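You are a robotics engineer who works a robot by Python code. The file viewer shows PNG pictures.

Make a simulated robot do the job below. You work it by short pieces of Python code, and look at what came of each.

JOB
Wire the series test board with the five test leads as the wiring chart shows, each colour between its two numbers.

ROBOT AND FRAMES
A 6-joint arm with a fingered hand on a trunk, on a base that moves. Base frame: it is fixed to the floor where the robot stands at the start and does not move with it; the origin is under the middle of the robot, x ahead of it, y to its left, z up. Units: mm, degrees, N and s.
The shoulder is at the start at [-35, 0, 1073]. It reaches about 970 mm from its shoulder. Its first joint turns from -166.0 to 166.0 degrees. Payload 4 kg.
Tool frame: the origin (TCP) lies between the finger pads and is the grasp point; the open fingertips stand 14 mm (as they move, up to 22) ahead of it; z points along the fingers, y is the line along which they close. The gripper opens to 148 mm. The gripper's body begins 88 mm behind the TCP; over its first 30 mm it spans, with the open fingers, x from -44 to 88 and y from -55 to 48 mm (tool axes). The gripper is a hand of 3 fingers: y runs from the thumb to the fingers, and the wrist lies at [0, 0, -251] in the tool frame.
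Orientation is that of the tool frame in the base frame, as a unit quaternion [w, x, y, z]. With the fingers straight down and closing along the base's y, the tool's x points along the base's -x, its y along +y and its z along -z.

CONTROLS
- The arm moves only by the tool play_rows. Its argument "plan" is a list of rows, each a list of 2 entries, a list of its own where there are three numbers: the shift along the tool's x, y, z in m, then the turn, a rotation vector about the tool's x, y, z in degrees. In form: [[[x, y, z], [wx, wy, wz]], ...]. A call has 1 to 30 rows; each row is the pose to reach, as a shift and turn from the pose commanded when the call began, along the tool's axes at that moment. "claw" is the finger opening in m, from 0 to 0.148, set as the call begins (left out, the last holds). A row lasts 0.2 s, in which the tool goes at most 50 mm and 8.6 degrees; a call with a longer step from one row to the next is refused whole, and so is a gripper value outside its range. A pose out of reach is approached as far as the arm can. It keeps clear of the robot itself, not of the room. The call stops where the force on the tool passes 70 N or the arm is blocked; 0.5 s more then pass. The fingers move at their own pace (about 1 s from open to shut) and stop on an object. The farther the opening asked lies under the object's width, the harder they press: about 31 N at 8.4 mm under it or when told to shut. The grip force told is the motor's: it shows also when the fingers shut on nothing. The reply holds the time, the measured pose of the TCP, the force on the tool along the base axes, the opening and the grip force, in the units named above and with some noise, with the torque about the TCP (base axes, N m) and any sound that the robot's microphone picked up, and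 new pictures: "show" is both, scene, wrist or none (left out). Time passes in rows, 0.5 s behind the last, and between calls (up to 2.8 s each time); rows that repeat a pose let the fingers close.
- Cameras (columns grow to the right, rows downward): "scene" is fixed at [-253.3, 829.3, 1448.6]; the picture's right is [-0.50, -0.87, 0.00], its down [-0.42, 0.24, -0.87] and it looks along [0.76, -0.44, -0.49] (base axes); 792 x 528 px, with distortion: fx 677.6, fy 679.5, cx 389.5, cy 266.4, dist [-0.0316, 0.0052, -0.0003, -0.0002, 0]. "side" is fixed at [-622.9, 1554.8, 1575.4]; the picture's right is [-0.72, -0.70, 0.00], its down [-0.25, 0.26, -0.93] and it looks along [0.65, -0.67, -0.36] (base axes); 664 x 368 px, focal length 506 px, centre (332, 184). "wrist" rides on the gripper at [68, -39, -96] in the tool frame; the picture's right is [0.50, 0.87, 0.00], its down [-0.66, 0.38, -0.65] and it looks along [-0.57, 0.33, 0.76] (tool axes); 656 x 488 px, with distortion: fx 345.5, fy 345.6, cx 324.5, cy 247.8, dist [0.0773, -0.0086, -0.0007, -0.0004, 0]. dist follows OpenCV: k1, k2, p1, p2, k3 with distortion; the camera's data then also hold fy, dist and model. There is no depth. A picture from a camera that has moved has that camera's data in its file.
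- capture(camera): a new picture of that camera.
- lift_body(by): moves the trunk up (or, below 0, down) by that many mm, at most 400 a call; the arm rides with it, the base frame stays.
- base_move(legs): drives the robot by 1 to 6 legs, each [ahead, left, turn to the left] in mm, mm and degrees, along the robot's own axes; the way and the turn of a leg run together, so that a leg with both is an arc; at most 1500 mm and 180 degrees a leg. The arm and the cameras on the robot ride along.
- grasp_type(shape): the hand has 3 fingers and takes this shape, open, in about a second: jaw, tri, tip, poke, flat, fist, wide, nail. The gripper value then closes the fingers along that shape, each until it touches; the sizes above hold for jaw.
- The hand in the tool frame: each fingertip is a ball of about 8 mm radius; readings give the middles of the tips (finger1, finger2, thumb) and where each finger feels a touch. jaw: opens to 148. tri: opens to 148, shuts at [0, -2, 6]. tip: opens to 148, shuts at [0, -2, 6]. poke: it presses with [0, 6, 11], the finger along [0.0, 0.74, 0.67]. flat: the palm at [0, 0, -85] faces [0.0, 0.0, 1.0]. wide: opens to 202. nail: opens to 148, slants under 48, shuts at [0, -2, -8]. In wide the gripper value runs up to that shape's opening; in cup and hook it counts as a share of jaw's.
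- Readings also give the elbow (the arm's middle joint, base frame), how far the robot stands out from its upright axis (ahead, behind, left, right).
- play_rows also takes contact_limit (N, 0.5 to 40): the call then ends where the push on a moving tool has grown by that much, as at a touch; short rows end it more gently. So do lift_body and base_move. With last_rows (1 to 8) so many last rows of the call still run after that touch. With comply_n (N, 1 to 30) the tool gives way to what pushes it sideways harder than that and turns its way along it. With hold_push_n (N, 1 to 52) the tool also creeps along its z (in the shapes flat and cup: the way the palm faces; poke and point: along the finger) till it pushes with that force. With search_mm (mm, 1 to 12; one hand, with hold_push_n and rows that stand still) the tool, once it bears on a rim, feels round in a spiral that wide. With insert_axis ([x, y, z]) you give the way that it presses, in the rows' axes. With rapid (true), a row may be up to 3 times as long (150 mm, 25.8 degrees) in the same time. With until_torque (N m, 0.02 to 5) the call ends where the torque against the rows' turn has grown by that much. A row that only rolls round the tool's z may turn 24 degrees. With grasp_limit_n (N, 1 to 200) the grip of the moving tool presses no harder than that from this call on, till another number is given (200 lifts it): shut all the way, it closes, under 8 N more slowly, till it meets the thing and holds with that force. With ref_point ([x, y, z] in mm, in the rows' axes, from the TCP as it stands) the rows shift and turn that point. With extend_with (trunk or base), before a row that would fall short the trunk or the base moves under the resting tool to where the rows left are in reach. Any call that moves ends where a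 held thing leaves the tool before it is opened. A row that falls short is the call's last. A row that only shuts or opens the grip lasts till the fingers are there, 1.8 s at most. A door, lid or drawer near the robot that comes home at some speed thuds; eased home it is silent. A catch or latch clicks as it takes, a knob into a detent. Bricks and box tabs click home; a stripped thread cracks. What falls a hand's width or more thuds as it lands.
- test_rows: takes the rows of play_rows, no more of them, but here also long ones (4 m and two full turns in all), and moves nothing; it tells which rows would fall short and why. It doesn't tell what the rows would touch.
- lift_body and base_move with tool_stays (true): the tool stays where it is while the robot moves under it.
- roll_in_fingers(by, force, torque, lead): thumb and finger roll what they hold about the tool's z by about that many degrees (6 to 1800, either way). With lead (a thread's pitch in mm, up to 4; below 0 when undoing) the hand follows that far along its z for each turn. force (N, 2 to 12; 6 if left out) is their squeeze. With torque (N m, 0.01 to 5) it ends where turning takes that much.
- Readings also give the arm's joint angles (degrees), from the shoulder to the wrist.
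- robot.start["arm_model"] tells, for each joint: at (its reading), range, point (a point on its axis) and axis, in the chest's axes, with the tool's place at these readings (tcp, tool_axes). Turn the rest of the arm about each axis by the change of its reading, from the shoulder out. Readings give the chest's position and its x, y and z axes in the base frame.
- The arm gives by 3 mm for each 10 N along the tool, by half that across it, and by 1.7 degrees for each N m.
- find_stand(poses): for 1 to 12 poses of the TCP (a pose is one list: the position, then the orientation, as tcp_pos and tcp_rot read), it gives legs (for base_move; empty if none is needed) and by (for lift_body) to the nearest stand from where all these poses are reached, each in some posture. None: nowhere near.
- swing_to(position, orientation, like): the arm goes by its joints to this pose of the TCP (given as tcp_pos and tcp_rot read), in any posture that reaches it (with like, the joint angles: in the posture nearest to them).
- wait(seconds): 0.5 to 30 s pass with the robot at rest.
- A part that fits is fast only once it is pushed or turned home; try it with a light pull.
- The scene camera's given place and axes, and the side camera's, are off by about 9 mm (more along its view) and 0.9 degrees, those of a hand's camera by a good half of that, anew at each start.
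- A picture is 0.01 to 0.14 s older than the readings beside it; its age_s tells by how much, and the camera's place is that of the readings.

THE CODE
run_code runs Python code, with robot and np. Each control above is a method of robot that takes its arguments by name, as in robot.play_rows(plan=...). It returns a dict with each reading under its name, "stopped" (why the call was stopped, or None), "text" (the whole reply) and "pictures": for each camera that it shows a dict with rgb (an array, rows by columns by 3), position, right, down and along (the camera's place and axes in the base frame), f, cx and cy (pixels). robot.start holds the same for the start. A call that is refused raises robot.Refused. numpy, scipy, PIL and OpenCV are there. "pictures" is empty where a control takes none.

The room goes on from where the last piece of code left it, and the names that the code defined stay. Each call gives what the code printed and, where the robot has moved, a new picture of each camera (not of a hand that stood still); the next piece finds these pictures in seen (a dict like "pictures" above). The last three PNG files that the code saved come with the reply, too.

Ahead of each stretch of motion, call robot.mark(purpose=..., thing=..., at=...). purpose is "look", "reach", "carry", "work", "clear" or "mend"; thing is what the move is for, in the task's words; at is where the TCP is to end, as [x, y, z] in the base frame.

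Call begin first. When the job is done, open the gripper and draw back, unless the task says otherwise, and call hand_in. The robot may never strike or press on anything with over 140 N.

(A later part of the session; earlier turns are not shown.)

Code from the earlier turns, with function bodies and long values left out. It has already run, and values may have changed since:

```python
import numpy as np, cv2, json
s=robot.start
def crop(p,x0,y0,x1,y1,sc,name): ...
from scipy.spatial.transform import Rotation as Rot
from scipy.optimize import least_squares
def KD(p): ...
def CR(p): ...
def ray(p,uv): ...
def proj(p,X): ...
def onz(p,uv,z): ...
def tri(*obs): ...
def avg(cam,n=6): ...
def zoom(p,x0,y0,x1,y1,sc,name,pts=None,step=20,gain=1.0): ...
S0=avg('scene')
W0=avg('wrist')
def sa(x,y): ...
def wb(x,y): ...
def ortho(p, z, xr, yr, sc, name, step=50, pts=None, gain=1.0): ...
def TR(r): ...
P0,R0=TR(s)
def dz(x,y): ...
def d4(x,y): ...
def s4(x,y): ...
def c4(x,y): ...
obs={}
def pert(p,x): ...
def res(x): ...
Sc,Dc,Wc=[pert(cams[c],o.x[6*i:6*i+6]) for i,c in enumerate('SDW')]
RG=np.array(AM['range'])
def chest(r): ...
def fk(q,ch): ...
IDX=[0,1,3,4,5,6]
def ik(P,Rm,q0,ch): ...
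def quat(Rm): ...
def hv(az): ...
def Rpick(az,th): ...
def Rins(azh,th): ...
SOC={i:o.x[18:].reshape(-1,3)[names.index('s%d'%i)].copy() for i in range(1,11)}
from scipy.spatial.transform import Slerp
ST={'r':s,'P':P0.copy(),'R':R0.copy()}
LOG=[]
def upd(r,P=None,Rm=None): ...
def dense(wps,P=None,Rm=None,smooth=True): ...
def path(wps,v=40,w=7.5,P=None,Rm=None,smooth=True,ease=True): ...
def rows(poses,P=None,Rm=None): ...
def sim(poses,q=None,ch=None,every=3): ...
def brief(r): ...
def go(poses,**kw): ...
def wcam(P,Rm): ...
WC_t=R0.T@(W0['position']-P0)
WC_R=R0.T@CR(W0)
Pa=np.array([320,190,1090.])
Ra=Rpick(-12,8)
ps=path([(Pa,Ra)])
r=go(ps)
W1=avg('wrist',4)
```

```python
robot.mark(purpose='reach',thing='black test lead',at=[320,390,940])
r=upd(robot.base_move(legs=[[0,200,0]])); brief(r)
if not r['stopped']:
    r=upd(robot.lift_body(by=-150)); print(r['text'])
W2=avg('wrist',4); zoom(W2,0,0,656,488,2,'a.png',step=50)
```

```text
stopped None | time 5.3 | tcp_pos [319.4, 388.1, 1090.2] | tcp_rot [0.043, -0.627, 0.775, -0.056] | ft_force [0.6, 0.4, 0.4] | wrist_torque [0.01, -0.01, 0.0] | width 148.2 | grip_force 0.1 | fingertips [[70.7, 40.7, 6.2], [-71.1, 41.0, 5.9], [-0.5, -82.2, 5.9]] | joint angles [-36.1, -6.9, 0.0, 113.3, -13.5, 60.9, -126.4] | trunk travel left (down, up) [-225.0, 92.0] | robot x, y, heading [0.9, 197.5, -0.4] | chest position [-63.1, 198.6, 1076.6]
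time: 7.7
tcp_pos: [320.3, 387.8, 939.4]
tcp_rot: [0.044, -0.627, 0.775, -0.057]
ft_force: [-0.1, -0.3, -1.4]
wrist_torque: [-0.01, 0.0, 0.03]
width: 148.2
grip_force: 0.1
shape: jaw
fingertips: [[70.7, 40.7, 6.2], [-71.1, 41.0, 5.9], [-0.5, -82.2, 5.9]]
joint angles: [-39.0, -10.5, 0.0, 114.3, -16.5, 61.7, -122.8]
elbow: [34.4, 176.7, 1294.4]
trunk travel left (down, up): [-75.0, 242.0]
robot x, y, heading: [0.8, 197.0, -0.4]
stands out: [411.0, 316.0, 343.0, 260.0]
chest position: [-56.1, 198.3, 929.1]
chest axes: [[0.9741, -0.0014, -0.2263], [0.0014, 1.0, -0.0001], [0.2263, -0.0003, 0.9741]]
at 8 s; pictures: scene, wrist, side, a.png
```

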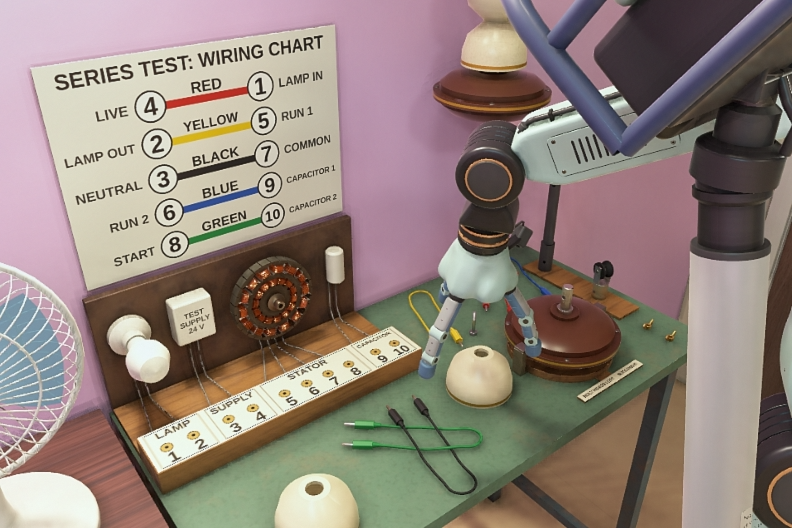

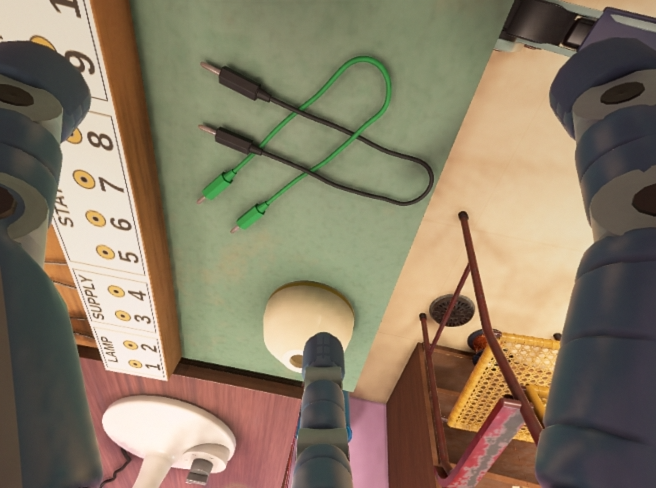

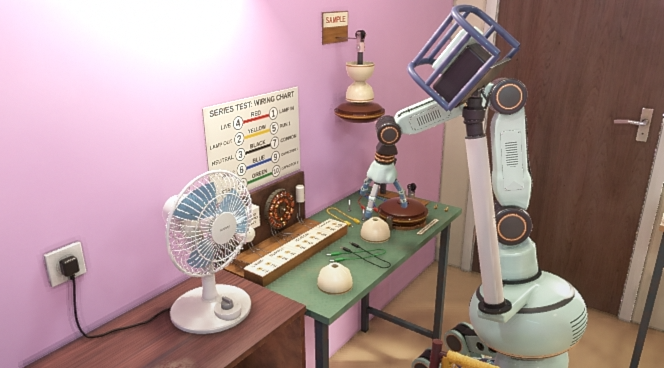

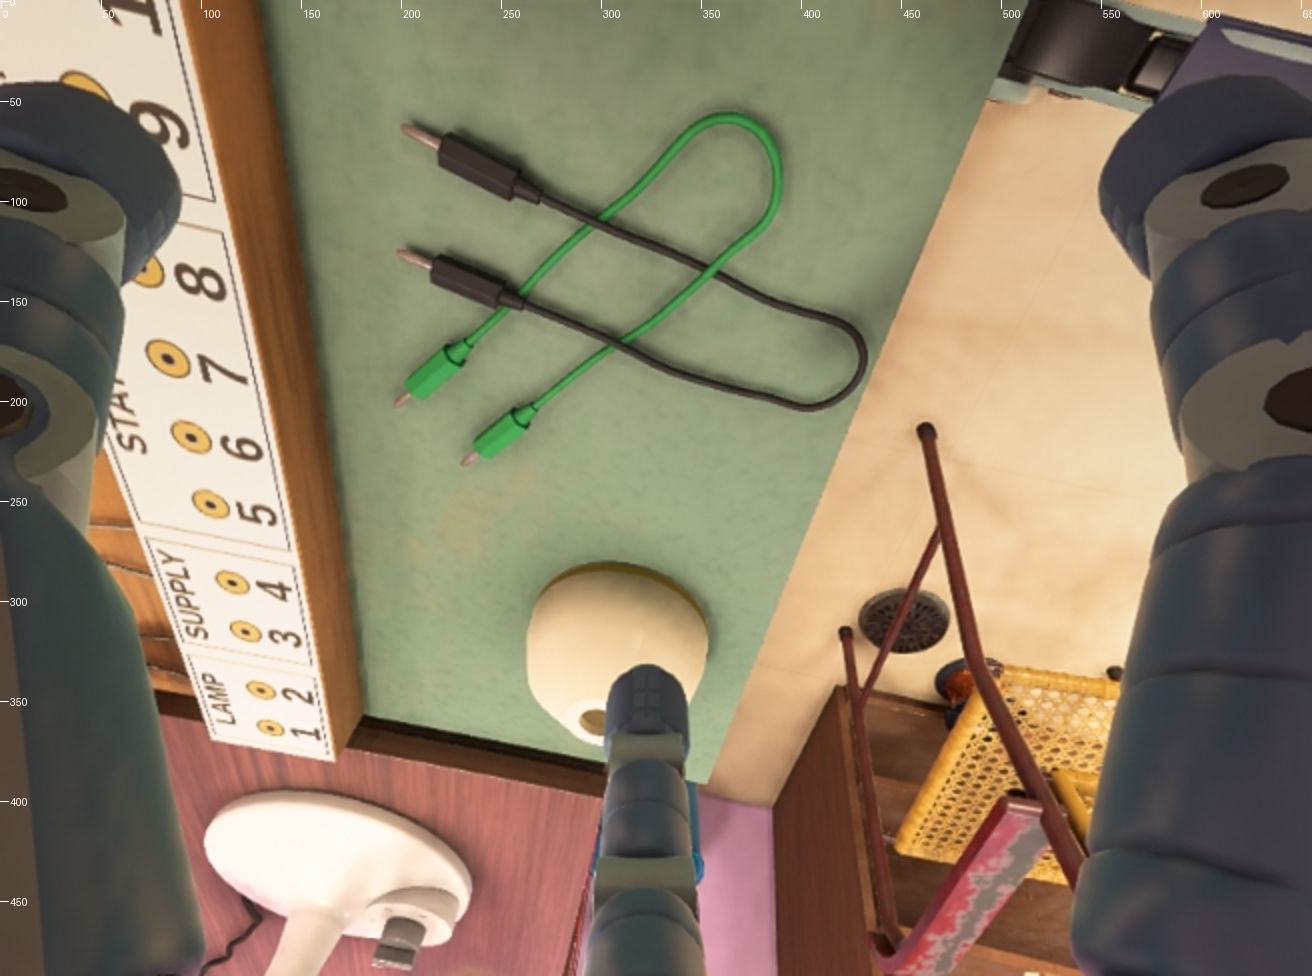

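```python
zoom(W2,190,50,400,240,7,'a.png',gain=1.4)
def find_socket(p,uv,rad):
    # fit the ring's outline (brass on white) as an ellipse
    a=p['rgb'].astype(np.float32); f=a[...,2]/ (a[...,0]+1)   # blue/red: low on brass
    c=np.array(uv,float)
    for it in range(3):
        pts=[]
        for ang in np.linspace(0,2*np.pi,48,endpoint=False):
            d=np.array([np.cos(ang),np.sin(ang)]); t=np.linspace(.35*rad,1.7*rad,60); q=c+np.outer(t,d)
            v=cv2.remap(a[...,2],q[:,0].astype('f4')[None],q[:,1].astype('f4')[None],cv2.INTER_LINEAR)[0]
            hi=np.percentile(v,90); k0=int(np.argmin(v[:40])); lo=v[k0]; th=(hi+lo)/2+.1*(hi-lo)
            k=k0+np.argmax(v[k0:]>th)
            if k>k0 and hi-lo>30: pts.append(c+d*np.interp(th,v[k-1:k+1],t[k-1:k+1]))
        pts=np.array(pts,'f4')
        for j in range(3):
            e=cv2.fitEllipse(pts); A=np.radians(e[2]); M=np.array([[np.cos(A),np.sin(A)],[-np.sin(A),np.cos(A)]])
            rr=np.abs(np.linalg.norm((pts-e[0])@M.T/(np.array(e[1])/2),axis=1)-1); pts=pts[rr<=max(np.percentile(rr,85),.02)]
        c=np.array(e[0])
    return c,np.array(e[1]).round(1)
def sock_obs(p,ids,guess=None,pc=None):
    pc=p if pc is None else pc; out={}
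    for i in ids:
        uv=proj(pc,SOC[i]) if guess is None else guess[i]
        rad=p['f']*9/((SOC[i]-p['position'])@p['along'])
        c,ax=find_socket(p,uv,rad); out['s%d'%i]=c
    return out
g1={10:(154.5,171),9:(158.5,197),8:(163,228.5),7:(166.5,249),6:(168.5,268),5:(171,286),4:(174,307.5),3:(175.5,322),2:(178,340),1:(180,352.5)}
g2={7:(84,179),6:(95,218),5:(105,252),4:(116,291),3:(122,315.5),2:(130.5,345),1:(135,363.5)}
O1=sock_obs(W1,g1,g1);O2=sock_obs(W2,g2,g2)
O0=sock_obs(W0,[7,8,9,10],{i:obs['s%d'%i]['W'] for i in(7,8,9,10)})
OS=sock_obs(S0,range(1,11),{i:obs['s%d'%i]['S'] for i in range(1,11)})
print(O1,O2,O0,OS,sep='\n')
zoom(W2,60,150,180,380,5,'b.png',pts=list(O2.values()))
zoom(W1,130,150,260,370,5,'c.png',pts=list(O1.values()))
```

```text
{'s10': array([154.34, 170.69]), 's9': array([158.34, 196.86]), 's8': array([162.93, 228.45]), 's7': array([165.94, 249.26]), 's6': array([168.56, 268.13]), 's5': array([170.74, 285.48]), 's4': array([173.72, 307.28]), 's3': array([175.59, 321.69]), 's2': array([177.77, 340.18]), 's1': array([179.35, 352.45])}
{'s7': array([ 83.64, 178.86]), 's6': array([ 95.26, 218.07]), 's5': array([104.96, 251.73]), 's4': array([115.83, 290.83]), 's3': array([122.38, 315.24]), 's2': array([130.09, 344.68]), 's1': array([134.84, 363.39])}
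{'s7': array([558.59, 316.  ]), 's8': array([540.18, 310.38]), 's9': array([513.93, 302.56]), 's10': array([494.32, 296.73])}
{'s1': array([166.29, 446.92]), 's2': array([195.45, 436.72]), 's3': array([228.13, 418.83]), 's4': array([252.26, 407.52]), 's5': array([285.34, 395.26]), 's6': array([306.27, 383.01]), 's7': array([328.9, 374.5]), 's8': array([349.75, 365.57]), 's9': array([376.07, 353.45]), 's10': array([395.11, 345.34])}
at 8 s; pictures: a.png, b.png, c.png
```

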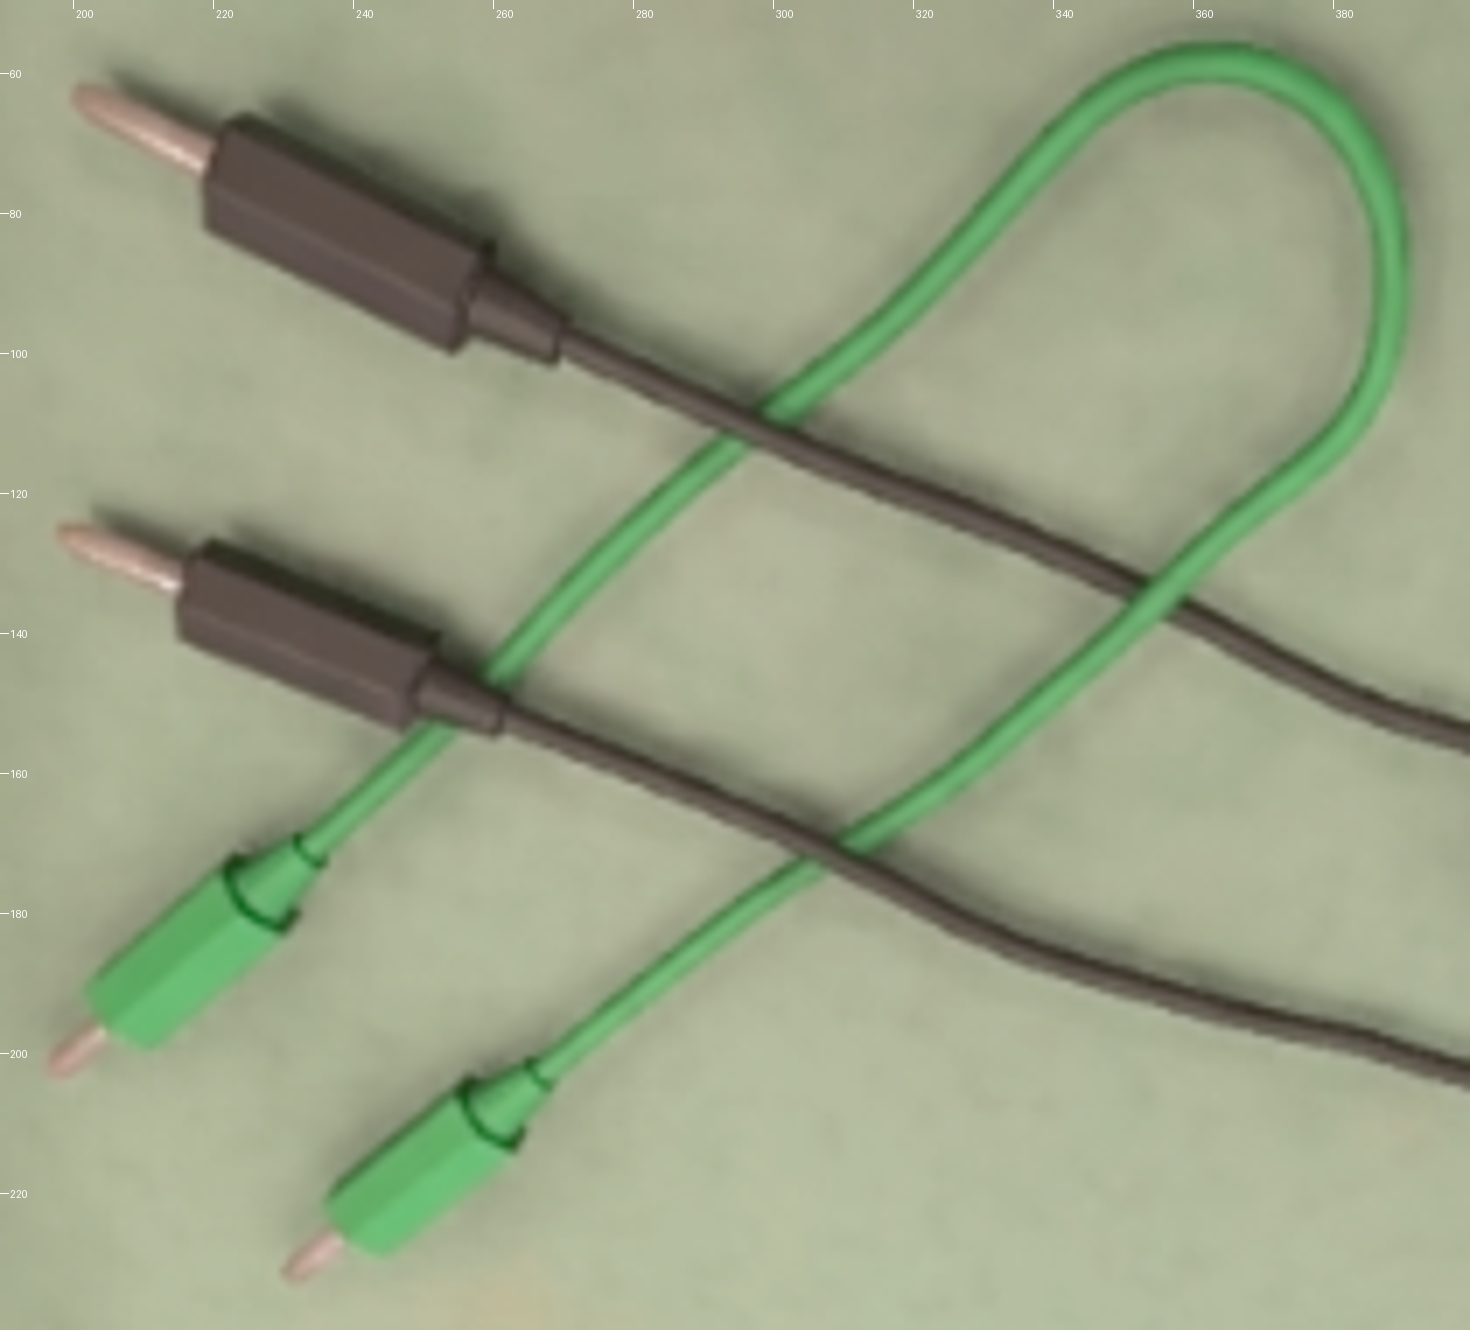

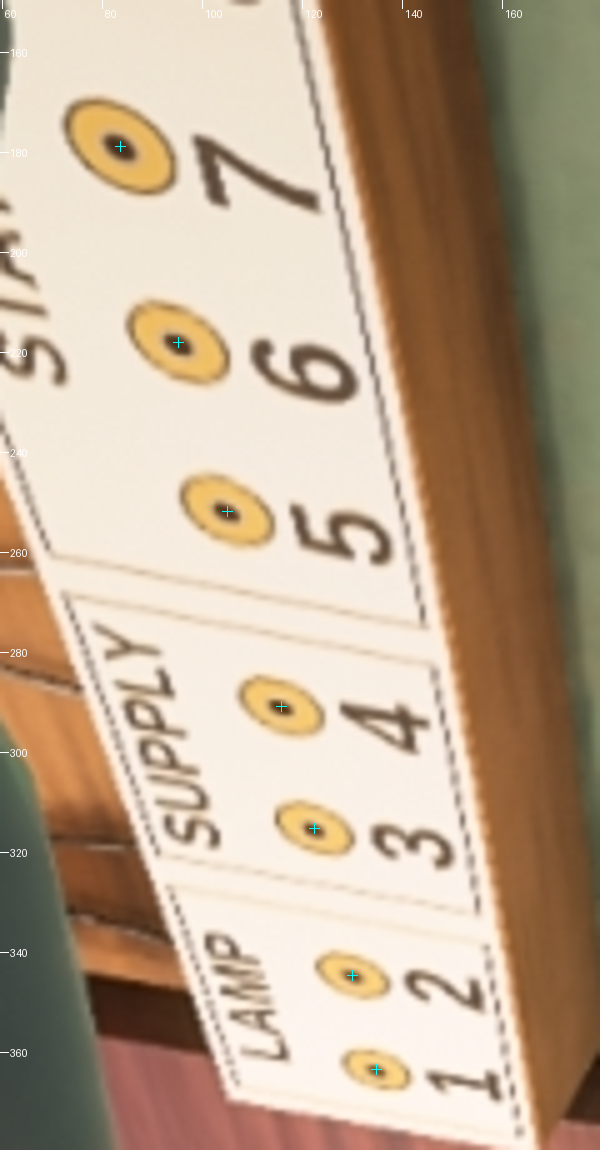

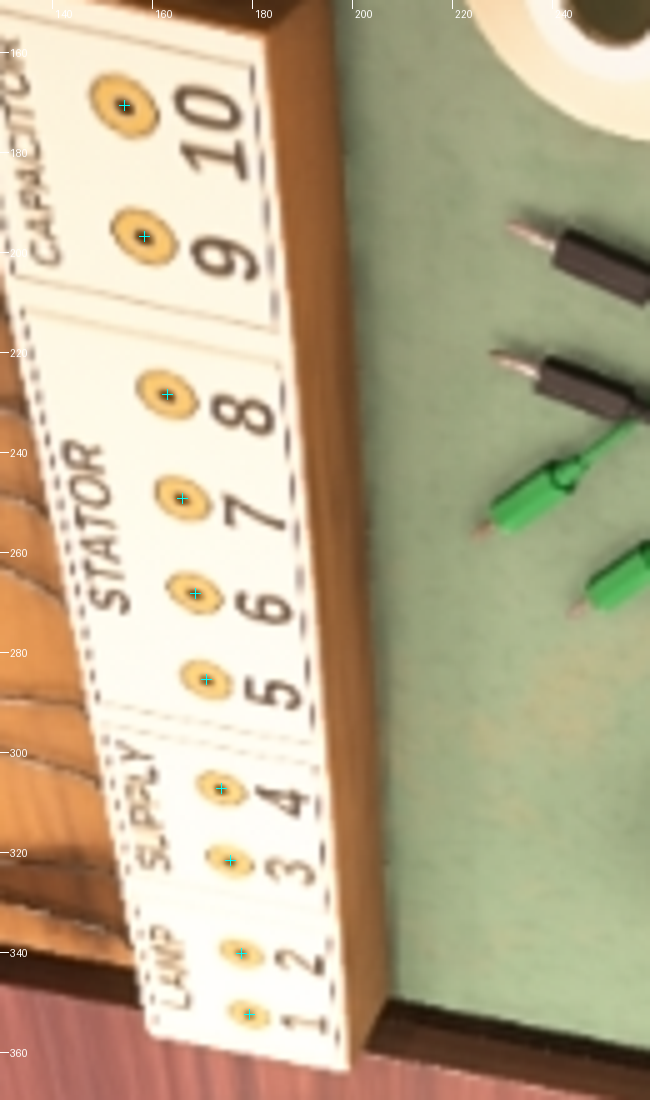

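```python
el=np.arcsin(0.6536); c30,s30=np.cos(np.pi/6),.5
WC_R=np.array([[s30,c30,0],[-c30*np.cos(el),s30*np.cos(el),-np.sin(el)],[-c30*np.sin(el),s30*np.sin(el),np.cos(el)]]).T
WC_t=np.array([67.9,-39.2,-96.])
def tool_of(p):
    Rm=CR(p)@WC_R.T; return np.array(p['position'])-Rm@WC_t,Rm
for p in (W0,W1,W2): print(tool_of(p)[0],np.round(quat(tool_of(p)[1]),4))
def z7(x,y): return (190+x/7-.5,50+y/7-.5)
O2.update(k2=z7(74,94),k1=z7(56,532),g1=z7(52,1073),g2=z7(284,1275))
O1.update(k2=(130+507/5-.5,150+225/5-.5),k1=(130+490/5-.5,150+354/5-.5),g1=(130+473/5-.5,150+536/5-.5),g2=(130+570/5-.5,150+615/5-.5),ytip2=(120+71.8-.5,20+53.8-.5),ytip1=(120+62.1-.5,20+85-.5))
for k in('k1','k2','ytip1','ytip2','rtip','tablecorner','bolt1','bolt2','shaft','dome','platecorner','platec2','rodtop'): O0[k]=obs[k]['W']
O1['dome']=(251.5,148.7);O1['platec2']=(130+0,0); O1.pop('platec2'); O1['platecorner']=(130+267/5-.5,150+37/5-.5)
OS={k:v['S'] for k,v in obs.items() if k in O0 or k in O1}
OS.update(k1=c4(1268,820),k2=c4(1372,780),g1=c4(1096,896),g2=c4(1088,975))
VIEWS=[dict(p=W0,o=O0,pre=True),dict(p=W1,o=O1,pre=True),dict(p=W2,o=O2,pre=False)]
def mount(p,m,d=None):
    P,Rm=tool_of(p)
    if d is not None: P=P+d[:3]; Rm=Rot.from_rotvec(np.radians(d[3:6])).as_matrix()@Rm
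    q=dict(p); q['position']=P+Rm@(WC_t+m[:3]); q['right'],q['down'],q['along']=(Rm@Rot.from_rotvec(np.radians(m[3:6])).as_matrix()@WC_R).T
    return q
def socks(b):
    off=np.cumsum([0,b[4],b[5],b[4],b[5],b[4],b[4],b[4],b[5],b[4]]); u=hv(b[3])
    return {i+1:b[:3]-u*off[i] for i in range(10)}
CAL=dict(m=np.zeros(6),sc=np.zeros(6),b=np.array([465,764,798,98.3,38,52.]),pts={})
def BA(verbose=True):
    global SOC,Sc
    cnt={}
    for o_ in [v['o'] for v in VIEWS]+[OS]:
        for k in o_: cnt[k]=cnt.get(k,0)+1
    nm=[k for k in cnt if cnt[k]>1 and not(k[0]=='s' and k[1:].isdigit())]
    X0=[CAL['pts'][k] if k in CAL['pts'] else tri(*([(v['p'],v['o'][k]) for v in VIEWS if k in v['o']]+([(Sc,OS[k])] if k in OS else [])))[0] for k in nm]
    nv=len(VIEWS)
    def unpack(x):
        pts={'s%d'%i:P for i,P in socks(x[12:18]).items()}; pts.update(zip(nm,x[21+6*nv:].reshape(-1,3))); return pts
    def res(x,show=False):
        pts=unpack(x); r=[]; od=x[18:21]
        for j,v in enumerate(VIEWS):
            d=x[21+6*j:27+6*j].copy(); r+=list(d[:3]/.5)+list(d[3:]/.1)
            if v['pre']: d[:2]+=od[:2]; d[5]+=od[2]
            c=mount(v['p'],x[:6],d); ks=[k for k in v['o'] if k in pts]
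            e=np.atleast_2d(proj(c,[pts[k] for k in ks]))-np.array([v['o'][k] for k in ks])
            sg=np.array([.25 if k[0]=='s' and k[1:].isdigit() else .7 for k in ks]); r+=list((e/sg[:,None]).ravel())
            if show: print(j,d,'rms',np.sqrt((e**2).mean()).round(2))
        ks=[k for k in OS if k in pts]; e=proj(pert(S0,x[6:12]),[pts[k] for k in ks])-np.array([OS[k] for k in ks]); r+=list(e.ravel()/.5)
        if show: print('scene rms',np.sqrt((e**2).mean()).round(2))
        r+=list(x[:3]/3)+list(x[3:6]/.35)+list(x[6:9]/6)+list(x[9:12]/.55)+list(od/[1.5,1.5,.15])
        zs=np.array([pts[k][2] for k in('k2','g1','g2','ytip1','ytip2','rtip')]); r+=list((zs-zs.mean())/.5)
        return np.array(r)
    x0=np.r_[CAL['m'],CAL['sc'],CAL['b'],np.zeros(3+6*nv),np.ravel(X0)]
    o=least_squares(res,x0,loss='soft_l1',x_scale='jac'); x=o.x
    sd=np.sqrt(np.diag(np.linalg.inv(o.jac.T@o.jac)))
    CAL.update(m=x[:6],sc=x[6:12],b=x[12:18],pts=unpack(x),od=x[18:21]); SOC=socks(CAL['b']); Sc=pert(S0,CAL['sc'])
    if verbose:
        res(x,True); print('mount',x[:6],'sd',sd[:6]); print('scene',x[6:12]); print('board',x[12:18],'sd',sd[12:18],'odo',x[18:21])
        print({k:CAL['pts'][k].round(1).tolist() for k in nm})
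def WC(p): return mount(p,CAL['m'])
BA()
```

```text
[ 342.44  -35.3  1085.89] [-0. -0.  1.  0.]
[ 318.71  190.64 1089.2 ] [ 0.04 -0.63  0.77 -0.06]
[317.33 388.05 939.92] [ 0.04 -0.63  0.78 -0.06]
0 [-0.64  0.33 -0.04 -0.02  0.   -0.07] rms 0.34
1 [-0.95  0.34 -0.01  0.03  0.05 -0.05] rms 0.18
2 [ 0.11 -0.05  0.07 -0.04 -0.03 -0.  ] rms 0.14
scene rms 0.13
mount [-4.64  4.78 -0.88  0.01  0.18  0.36] sd [1.65 1.83 3.01 0.13 0.15 0.36]
scene [-9.24  2.04 -2.23  0.22  0.01  0.46]
board [463.02 765.67 800.76  98.29  37.99  52.06] sd [3.78 3.79 3.77 0.37 0.24 0.38] odo [-0.75  0.32 -0.05]
{'k1': [427.1, 450.0, 766.6], 'k2': [428.5, 403.8, 766.3], 'ytip1': [504.0, 304.8, 766.4], 'ytip2': [494.5, 265.8, 766.3], 'rtip': [563.7, 164.0, 766.3], 'tablecorner': [746.2, -69.5, 764.0], 'bolt1': [617.1, 195.5, 763.8], 'bolt2': [521.9, 224.0, 762.1], 'shaft': [411.9, 123.9, 885.5], 'dome': [400.6, 299.5, 825.5], 'platecorner': [485.0, 353.1, 799.9], 'platec2': [562.1, 364.9, 800.3], 'rodtop': [630.0, -31.8, 967.5], 'g1': [422.4, 524.3, 766.2], 'g2': [387.2, 544.8, 766.4]}
at 8 s; pictures: none, as the robot has not moved
```

```python
c=WC(W2); zp=766.4
for nm,q in dict(k1tip=(56,532),k1end=(502,718),k2tip=(74,94),k2end=(562,342),g1tip=(52,1073),g1end=(309,850),g2tip=(284,1275),g2end=(538,1073)).items(): print(nm,onz(c,z7(*q),zp))
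# k2 body corners: top face (z+6) and near ridge
for nm,q,z in [('top fl',(205,178),zp+6),('top fr',(219,131),zp+6),('top rl',(457,305),zp+6),('ridge f',(246,114),zp),('ridge r',(494,243),zp),('far f',(205,228),zp+6),('far r',(453,353),zp+6)]: print(nm,onz(c,z7(*q),z))
ortho(c,zp,(340,450),(380,560),8,'a.png',step=10,gain=1.4)
```

```text
k1tip [427.24 450.26 766.4 ]
k1end [373.42 453.03 766.4 ]
k2tip [428.52 403.9  766.4 ]
k2end [375.12 409.35 766.4 ]
g1tip [422.07 524.4  766.4 ]
g1end [393.36 478.78 766.4 ]
g2tip [387.21 545.3  766.4 ]
g2end [359.45 499.11 766.4 ]
top fl [412.53 405.06 772.4 ]
top fr [411.6  400.24 772.4 ]
top rl [385.39 407.77 772.4 ]
ridge f [411.01 399.43 766.4 ]
ridge r [384.03 402.33 766.4 ]
far f [412.03 409.77 772.4 ]
far r [384.97 412.59 772.4 ]
at 8 s; pictures: a.png
```

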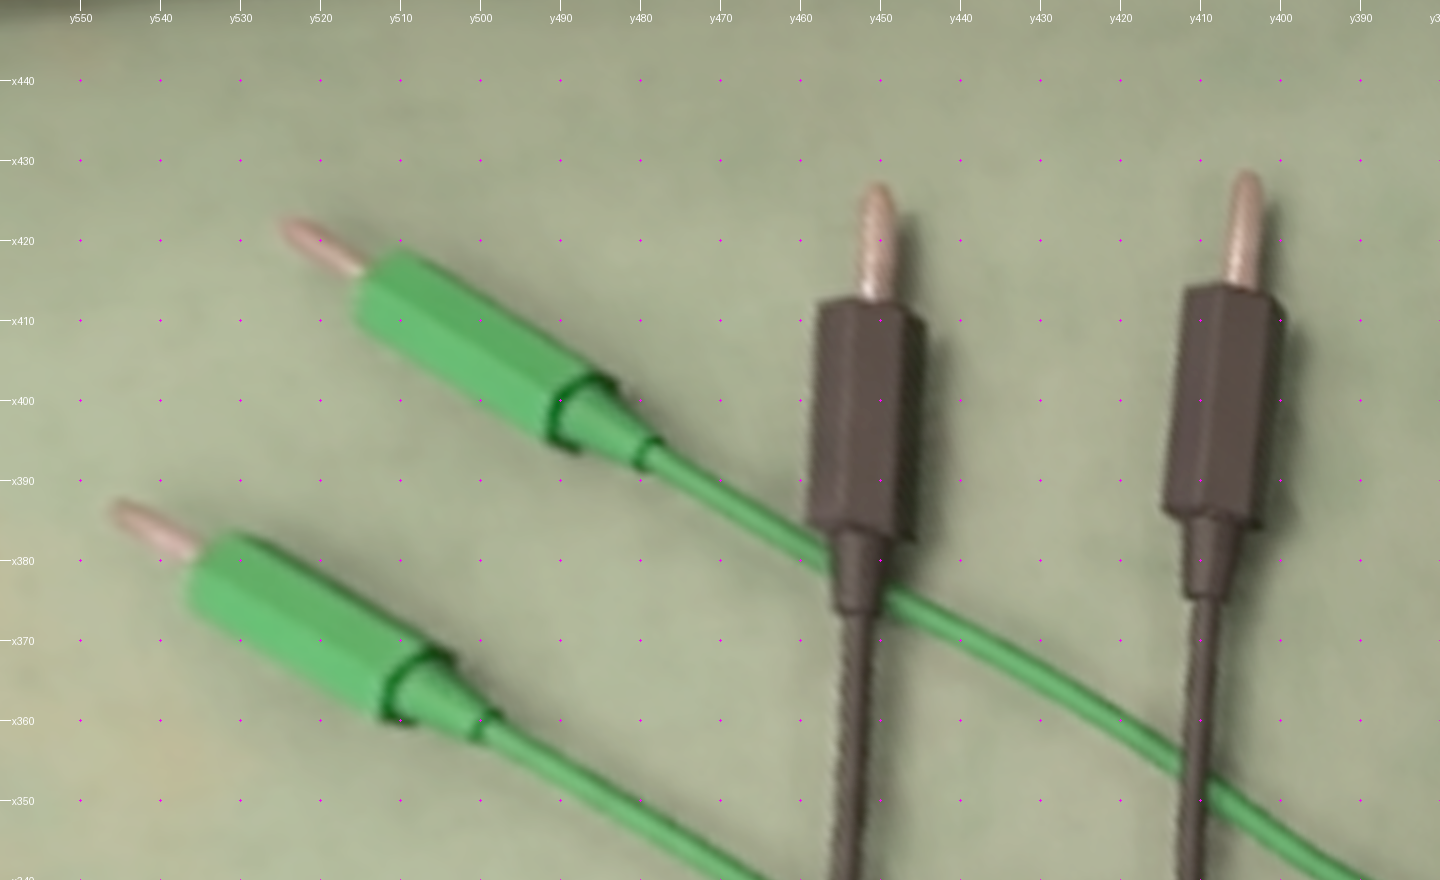

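```python
ZT=760.4
def pick_pose(tip,az,th,yf,h,sp=37.):
    # pinch point sp mm behind the pin tip, finger centres h above the bench
    Rm=Rpick(az,th); pt=np.array([tip[0],tip[1],ZT+h])-hv(az)*sp
    return pt-Rm@np.array([0,yf,6.]),Rm
tipk1=np.array([427.2,450.2]); azk1=np.degrees(np.arctan2(450.26-453.03,427.24-373.42)); print(azk1)
Pg,Rg=pick_pose(tipk1,azk1,55,10.5,8+32)
ps=path([(Pg,Rg)]); sim(ps,every=1)
print(robot.test_rows(plan=rows(ps))['text'])
for sk in (7,3,1,10):
    q,e=ik(SOC[sk]+[0,0,25],Rins(188,55),[-40,30,0,90,-50,40,80],chest(ST['r'])); print(sk,q.round(),e)
```

```text
-2.9462912375347137
0 [324. 391. 933.] [ -40.  -10.  116.  -19.   59. -120.] dq3 el [  36.  179. 1293.] wr [ 279.  400. 1180.] 
1 [331. 398. 920.] [ -42.  -10.  119.  -26.   54. -114.] dq6 el [  39.  180. 1292.] wr [ 266.  409. 1162.] 
2 [341. 407. 902.] [ -45.   -9.  123.  -36.   48. -104.] dq11 el [  45.  185. 1291.] wr [ 248.  419. 1135.] 
3 [351. 415. 885.] [-48.  -7. 127. -49.  44. -92.] dq13 el [  55.  194. 1290.] wr [ 233.  429. 1105.] 
4 [361. 424. 867.] [-50.  -4. 130. -65.  42. -76.] dq15 el [  68.  209. 1286.] wr [ 218.  439. 1073.] 
5 [371. 433. 849.] [-51.   1. 133. -81.  42. -60.] dq16 el [  83.  231. 1281.] wr [ 206.  447. 1038.] 
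6 [380. 442. 832.] [-52.   6. 135. -96.  46. -45.] dq15 el [ 102.  258. 1271.] wr [ 195.  455. 1000.] 
7 [388. 449. 819.] [ -53.   10.  136. -105.   51.  -35.] dq9 el [ 117.  282. 1260.] wr [189. 460. 970.] 
8 [391. 452. 812.] [ -53.   13.  136. -108.   54.  -31.] dq4 el [ 124.  294. 1254.] wr [186. 463. 956.] 
every row is in reach
fingertips at the last pose, as now bent (base frame): [[369.0, 382.0, 775.0], [376.0, 524.0, 775.0], [443.0, 449.0, 876.0]]
7 [-40.  17.   0. 106. -61.  28.  79.] 2.694848008334543e-13
3 [-55.  32.   0.  82. -54.  43.  79.] 5.154508459190647e-13
1 [-60.  44.   0.  62. -49.  53.  75.] 5.016353555342977e-13
10 [-25.   9.   0. 115. -58.  16.  67.] 2.2200857756070388e-13
at 8 s; pictures: scene, wrist, side
```

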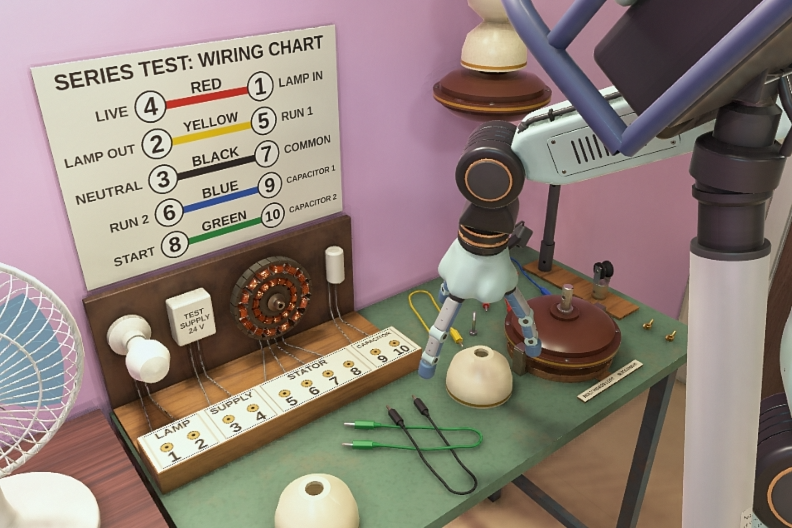

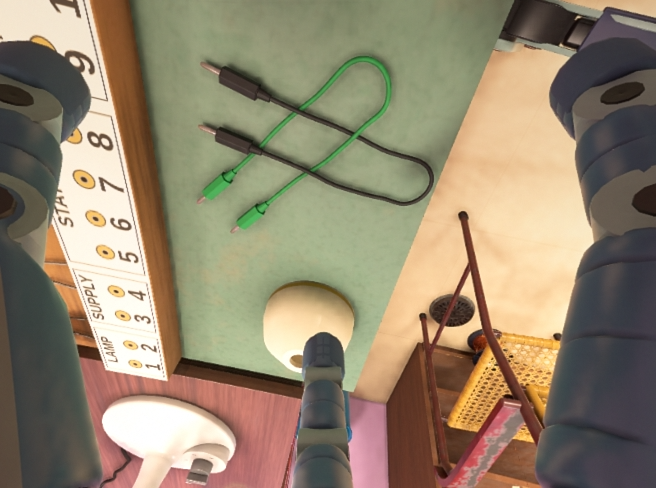

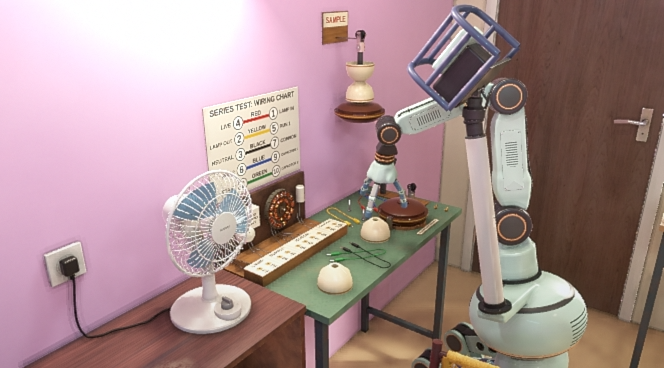

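```python
ST['P'],ST['R']=tool_of(W2)
ps=path([(Pg,Rg)],w=6)
robot.mark(purpose='reach',thing='black test lead, first plug',at=Pg.tolist())
r=go(ps,claw=0.026)
W3=avg('wrist',4); zoom(W3,0,0,656,488,2,'a.png',step=50,gain=1.3)
print(tool_of(W3)[0],Pg)
S3=avg('scene',3); zoom(S3,330,300,560,480,6,'b.png')
```

```text
stopped None | time 10.1 | tcp_pos [394.8, 449.3, 812.1] | tcp_rot [0.317, -0.611, 0.643, -0.335] | ft_force [0.4, 0.1, -0.4] | wrist_torque [-0.03, -0.01, -0.01] | width 29.3 | grip_force 13.0 | fingertips [[9.3, 4.4, 1.9], [-8.9, 5.4, 1.5], [0.8, -19.6, 2.9]] | joint angles [-52.5, 12.9, 0.0, 135.7, -108.7, 53.5, -31.5] | joints allow a turn about the tool's z of [200.0, -140.0] | trunk travel left (down, up) [-75.0, 242.0] | robot x, y, heading [0.9, 197.0, -0.4] | chest position [-56.1, 198.2, 929.0]
[392.32 452.24 812.05] [391.36 452.04 812.44]
at 10 s; pictures: scene, wrist, side, a.png, b.png
```

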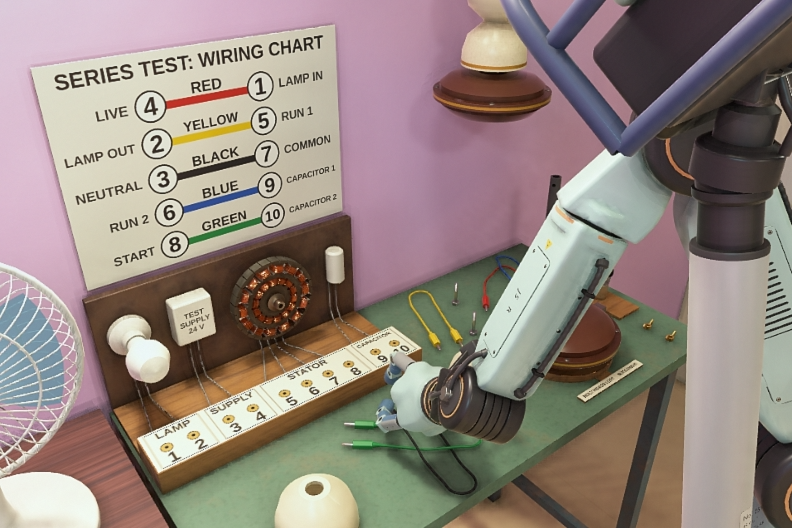

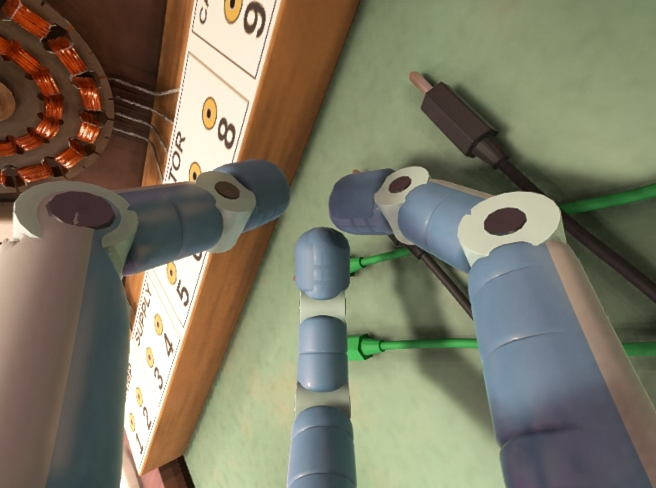

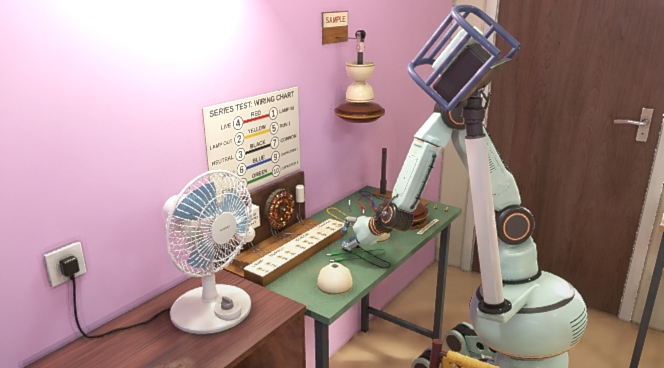

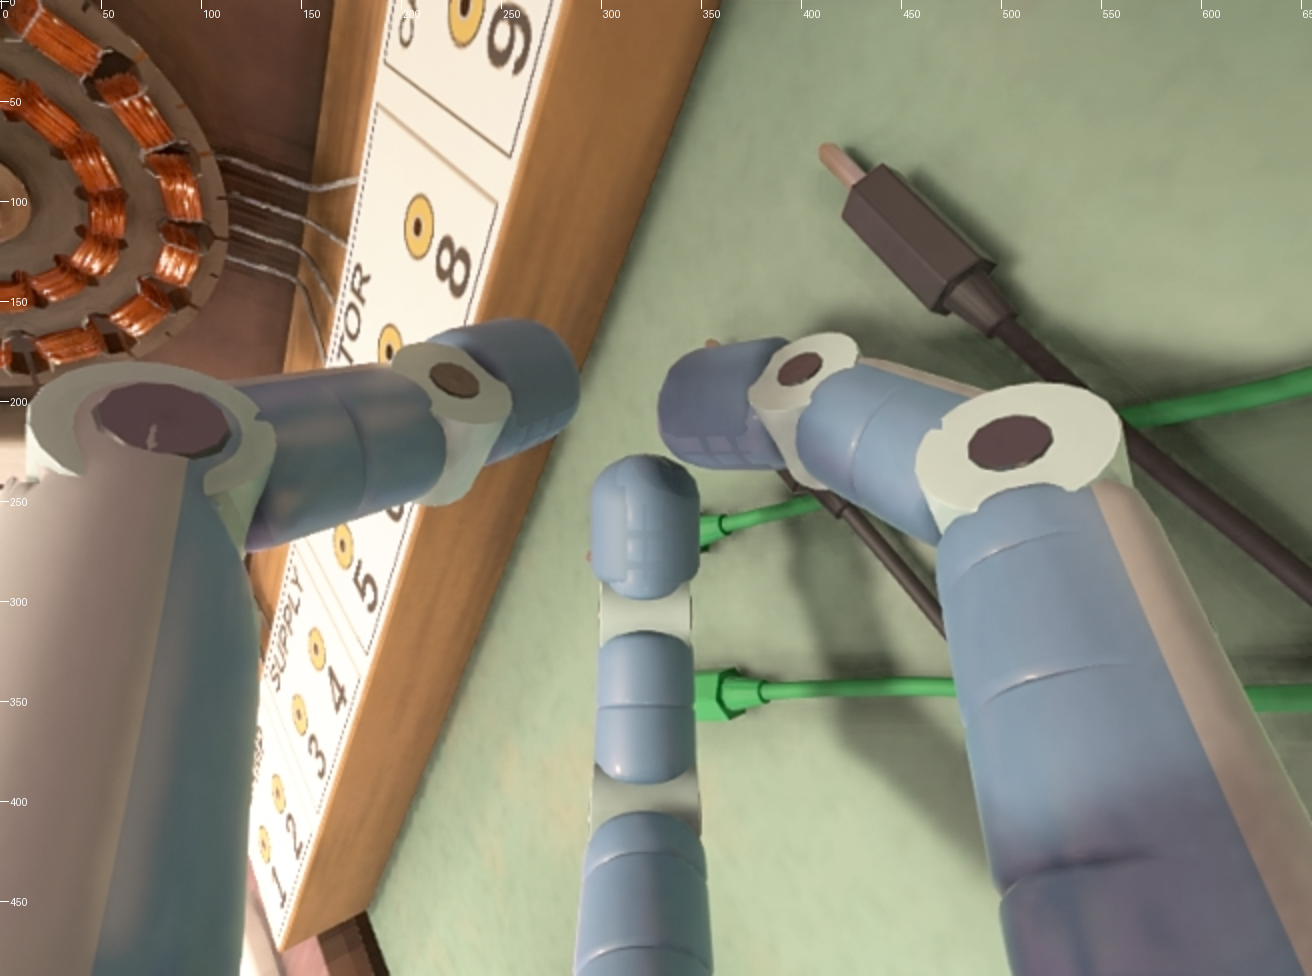

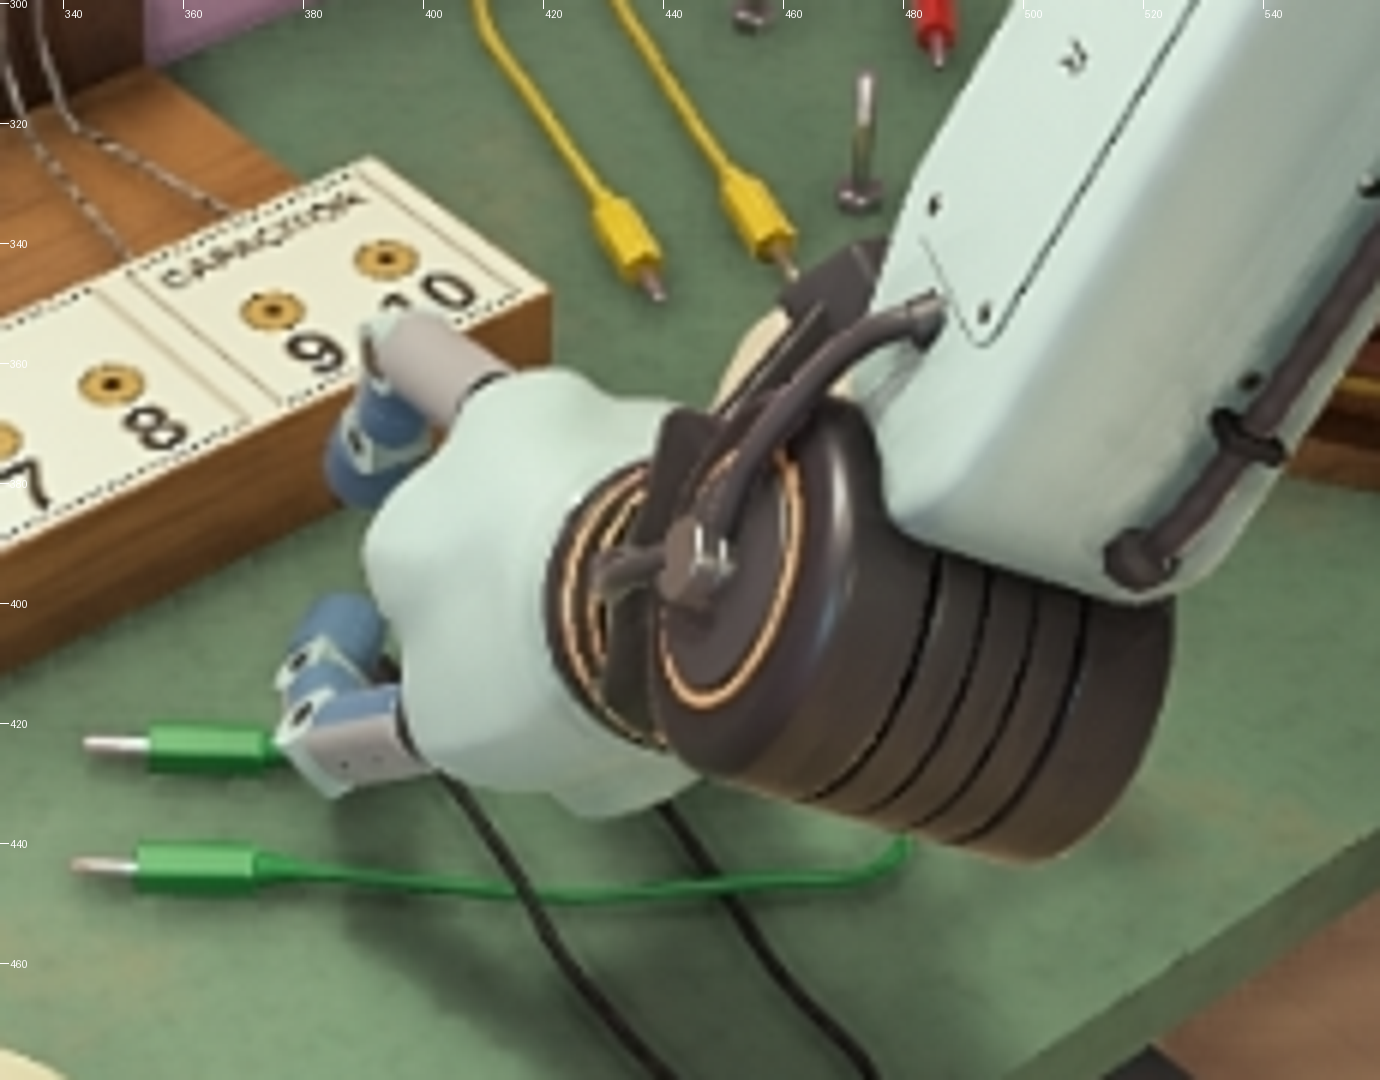

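```python
print(r['text'])
r=robot.wait(seconds=0.5); print(r['text'])
W3=avg('wrist',4); P3,R3=tool_of(W3); print(P3)
ft=np.array(r['fingertips']); uv=proj(WC(W3),P3+ft@R3.T); print(uv)
zoom(W3,180,130,460,330,5,'a.png',pts=uv,gain=1.3)
```

```text
time: 10.1
tcp_pos: [394.8, 449.3, 812.1]
tcp_rot: [0.317, -0.611, 0.643, -0.335]
ft_force: [0.4, 0.1, -0.4]
wrist_torque: [-0.03, -0.01, -0.01]
width: 29.3
grip_force: 13.0
shape: jaw
fingertips: [[9.3, 4.4, 1.9], [-8.9, 5.4, 1.5], [0.8, -19.6, 2.9]]
joint angles: [-52.5, 12.9, 0.0, 135.7, -108.7, 53.5, -31.5]
elbow: [124.0, 294.7, 1253.3]
joints allow a turn about the tool's z of: [200.0, -140.0]
trunk travel left (down, up): [-75.0, 242.0]
robot x, y, heading: [0.9, 197.0, -0.4]
stands out: [418.0, 316.0, 343.0, 260.0]
chest position: [-56.1, 198.2, 929.0]
chest axes: [[0.9741, -0.0014, -0.2263], [0.0015, 1.0, 0.0001], [0.2263, -0.0004, 0.9741]]
time: 10.6
tcp_pos: [395.0, 449.1, 812.2]
tcp_rot: [0.317, -0.611, 0.643, -0.335]
ft_force: [0.3, -0.1, 0.5]
mean force: [0.04, -0.16, -0.14]
wrist_torque: [0.0, 0.02, -0.02]
width: 25.7
grip_force: 0.1
shape: jaw
fingertips: [[17.1, 9.4, 5.9], [-17.9, 9.6, 5.9], [0.1, -21.5, 5.9]]
joint angles: [-52.5, 12.9, 0.0, 135.7, -108.7, 53.5, -31.5]
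elbow: [124.8, 292.8, 1252.5]
trunk travel left (down, up): [-75.0, 242.0]
robot x, y, heading: [0.9, 197.0, -0.4]
stands out: [422.0, 316.0, 343.0, 260.0]
chest position: [-56.0, 198.2, 929.0]
chest axes: [[0.9741, -0.0014, -0.2263], [0.0015, 1.0, 0.0], [0.2263, -0.0003, 0.9741]]
[392.56 451.93 812.17]
[[368.84 188.87]
 [319.47 255.52]
 [265.17 187.57]]
at 11 s; pictures: scene, wrist, side, a.png
```

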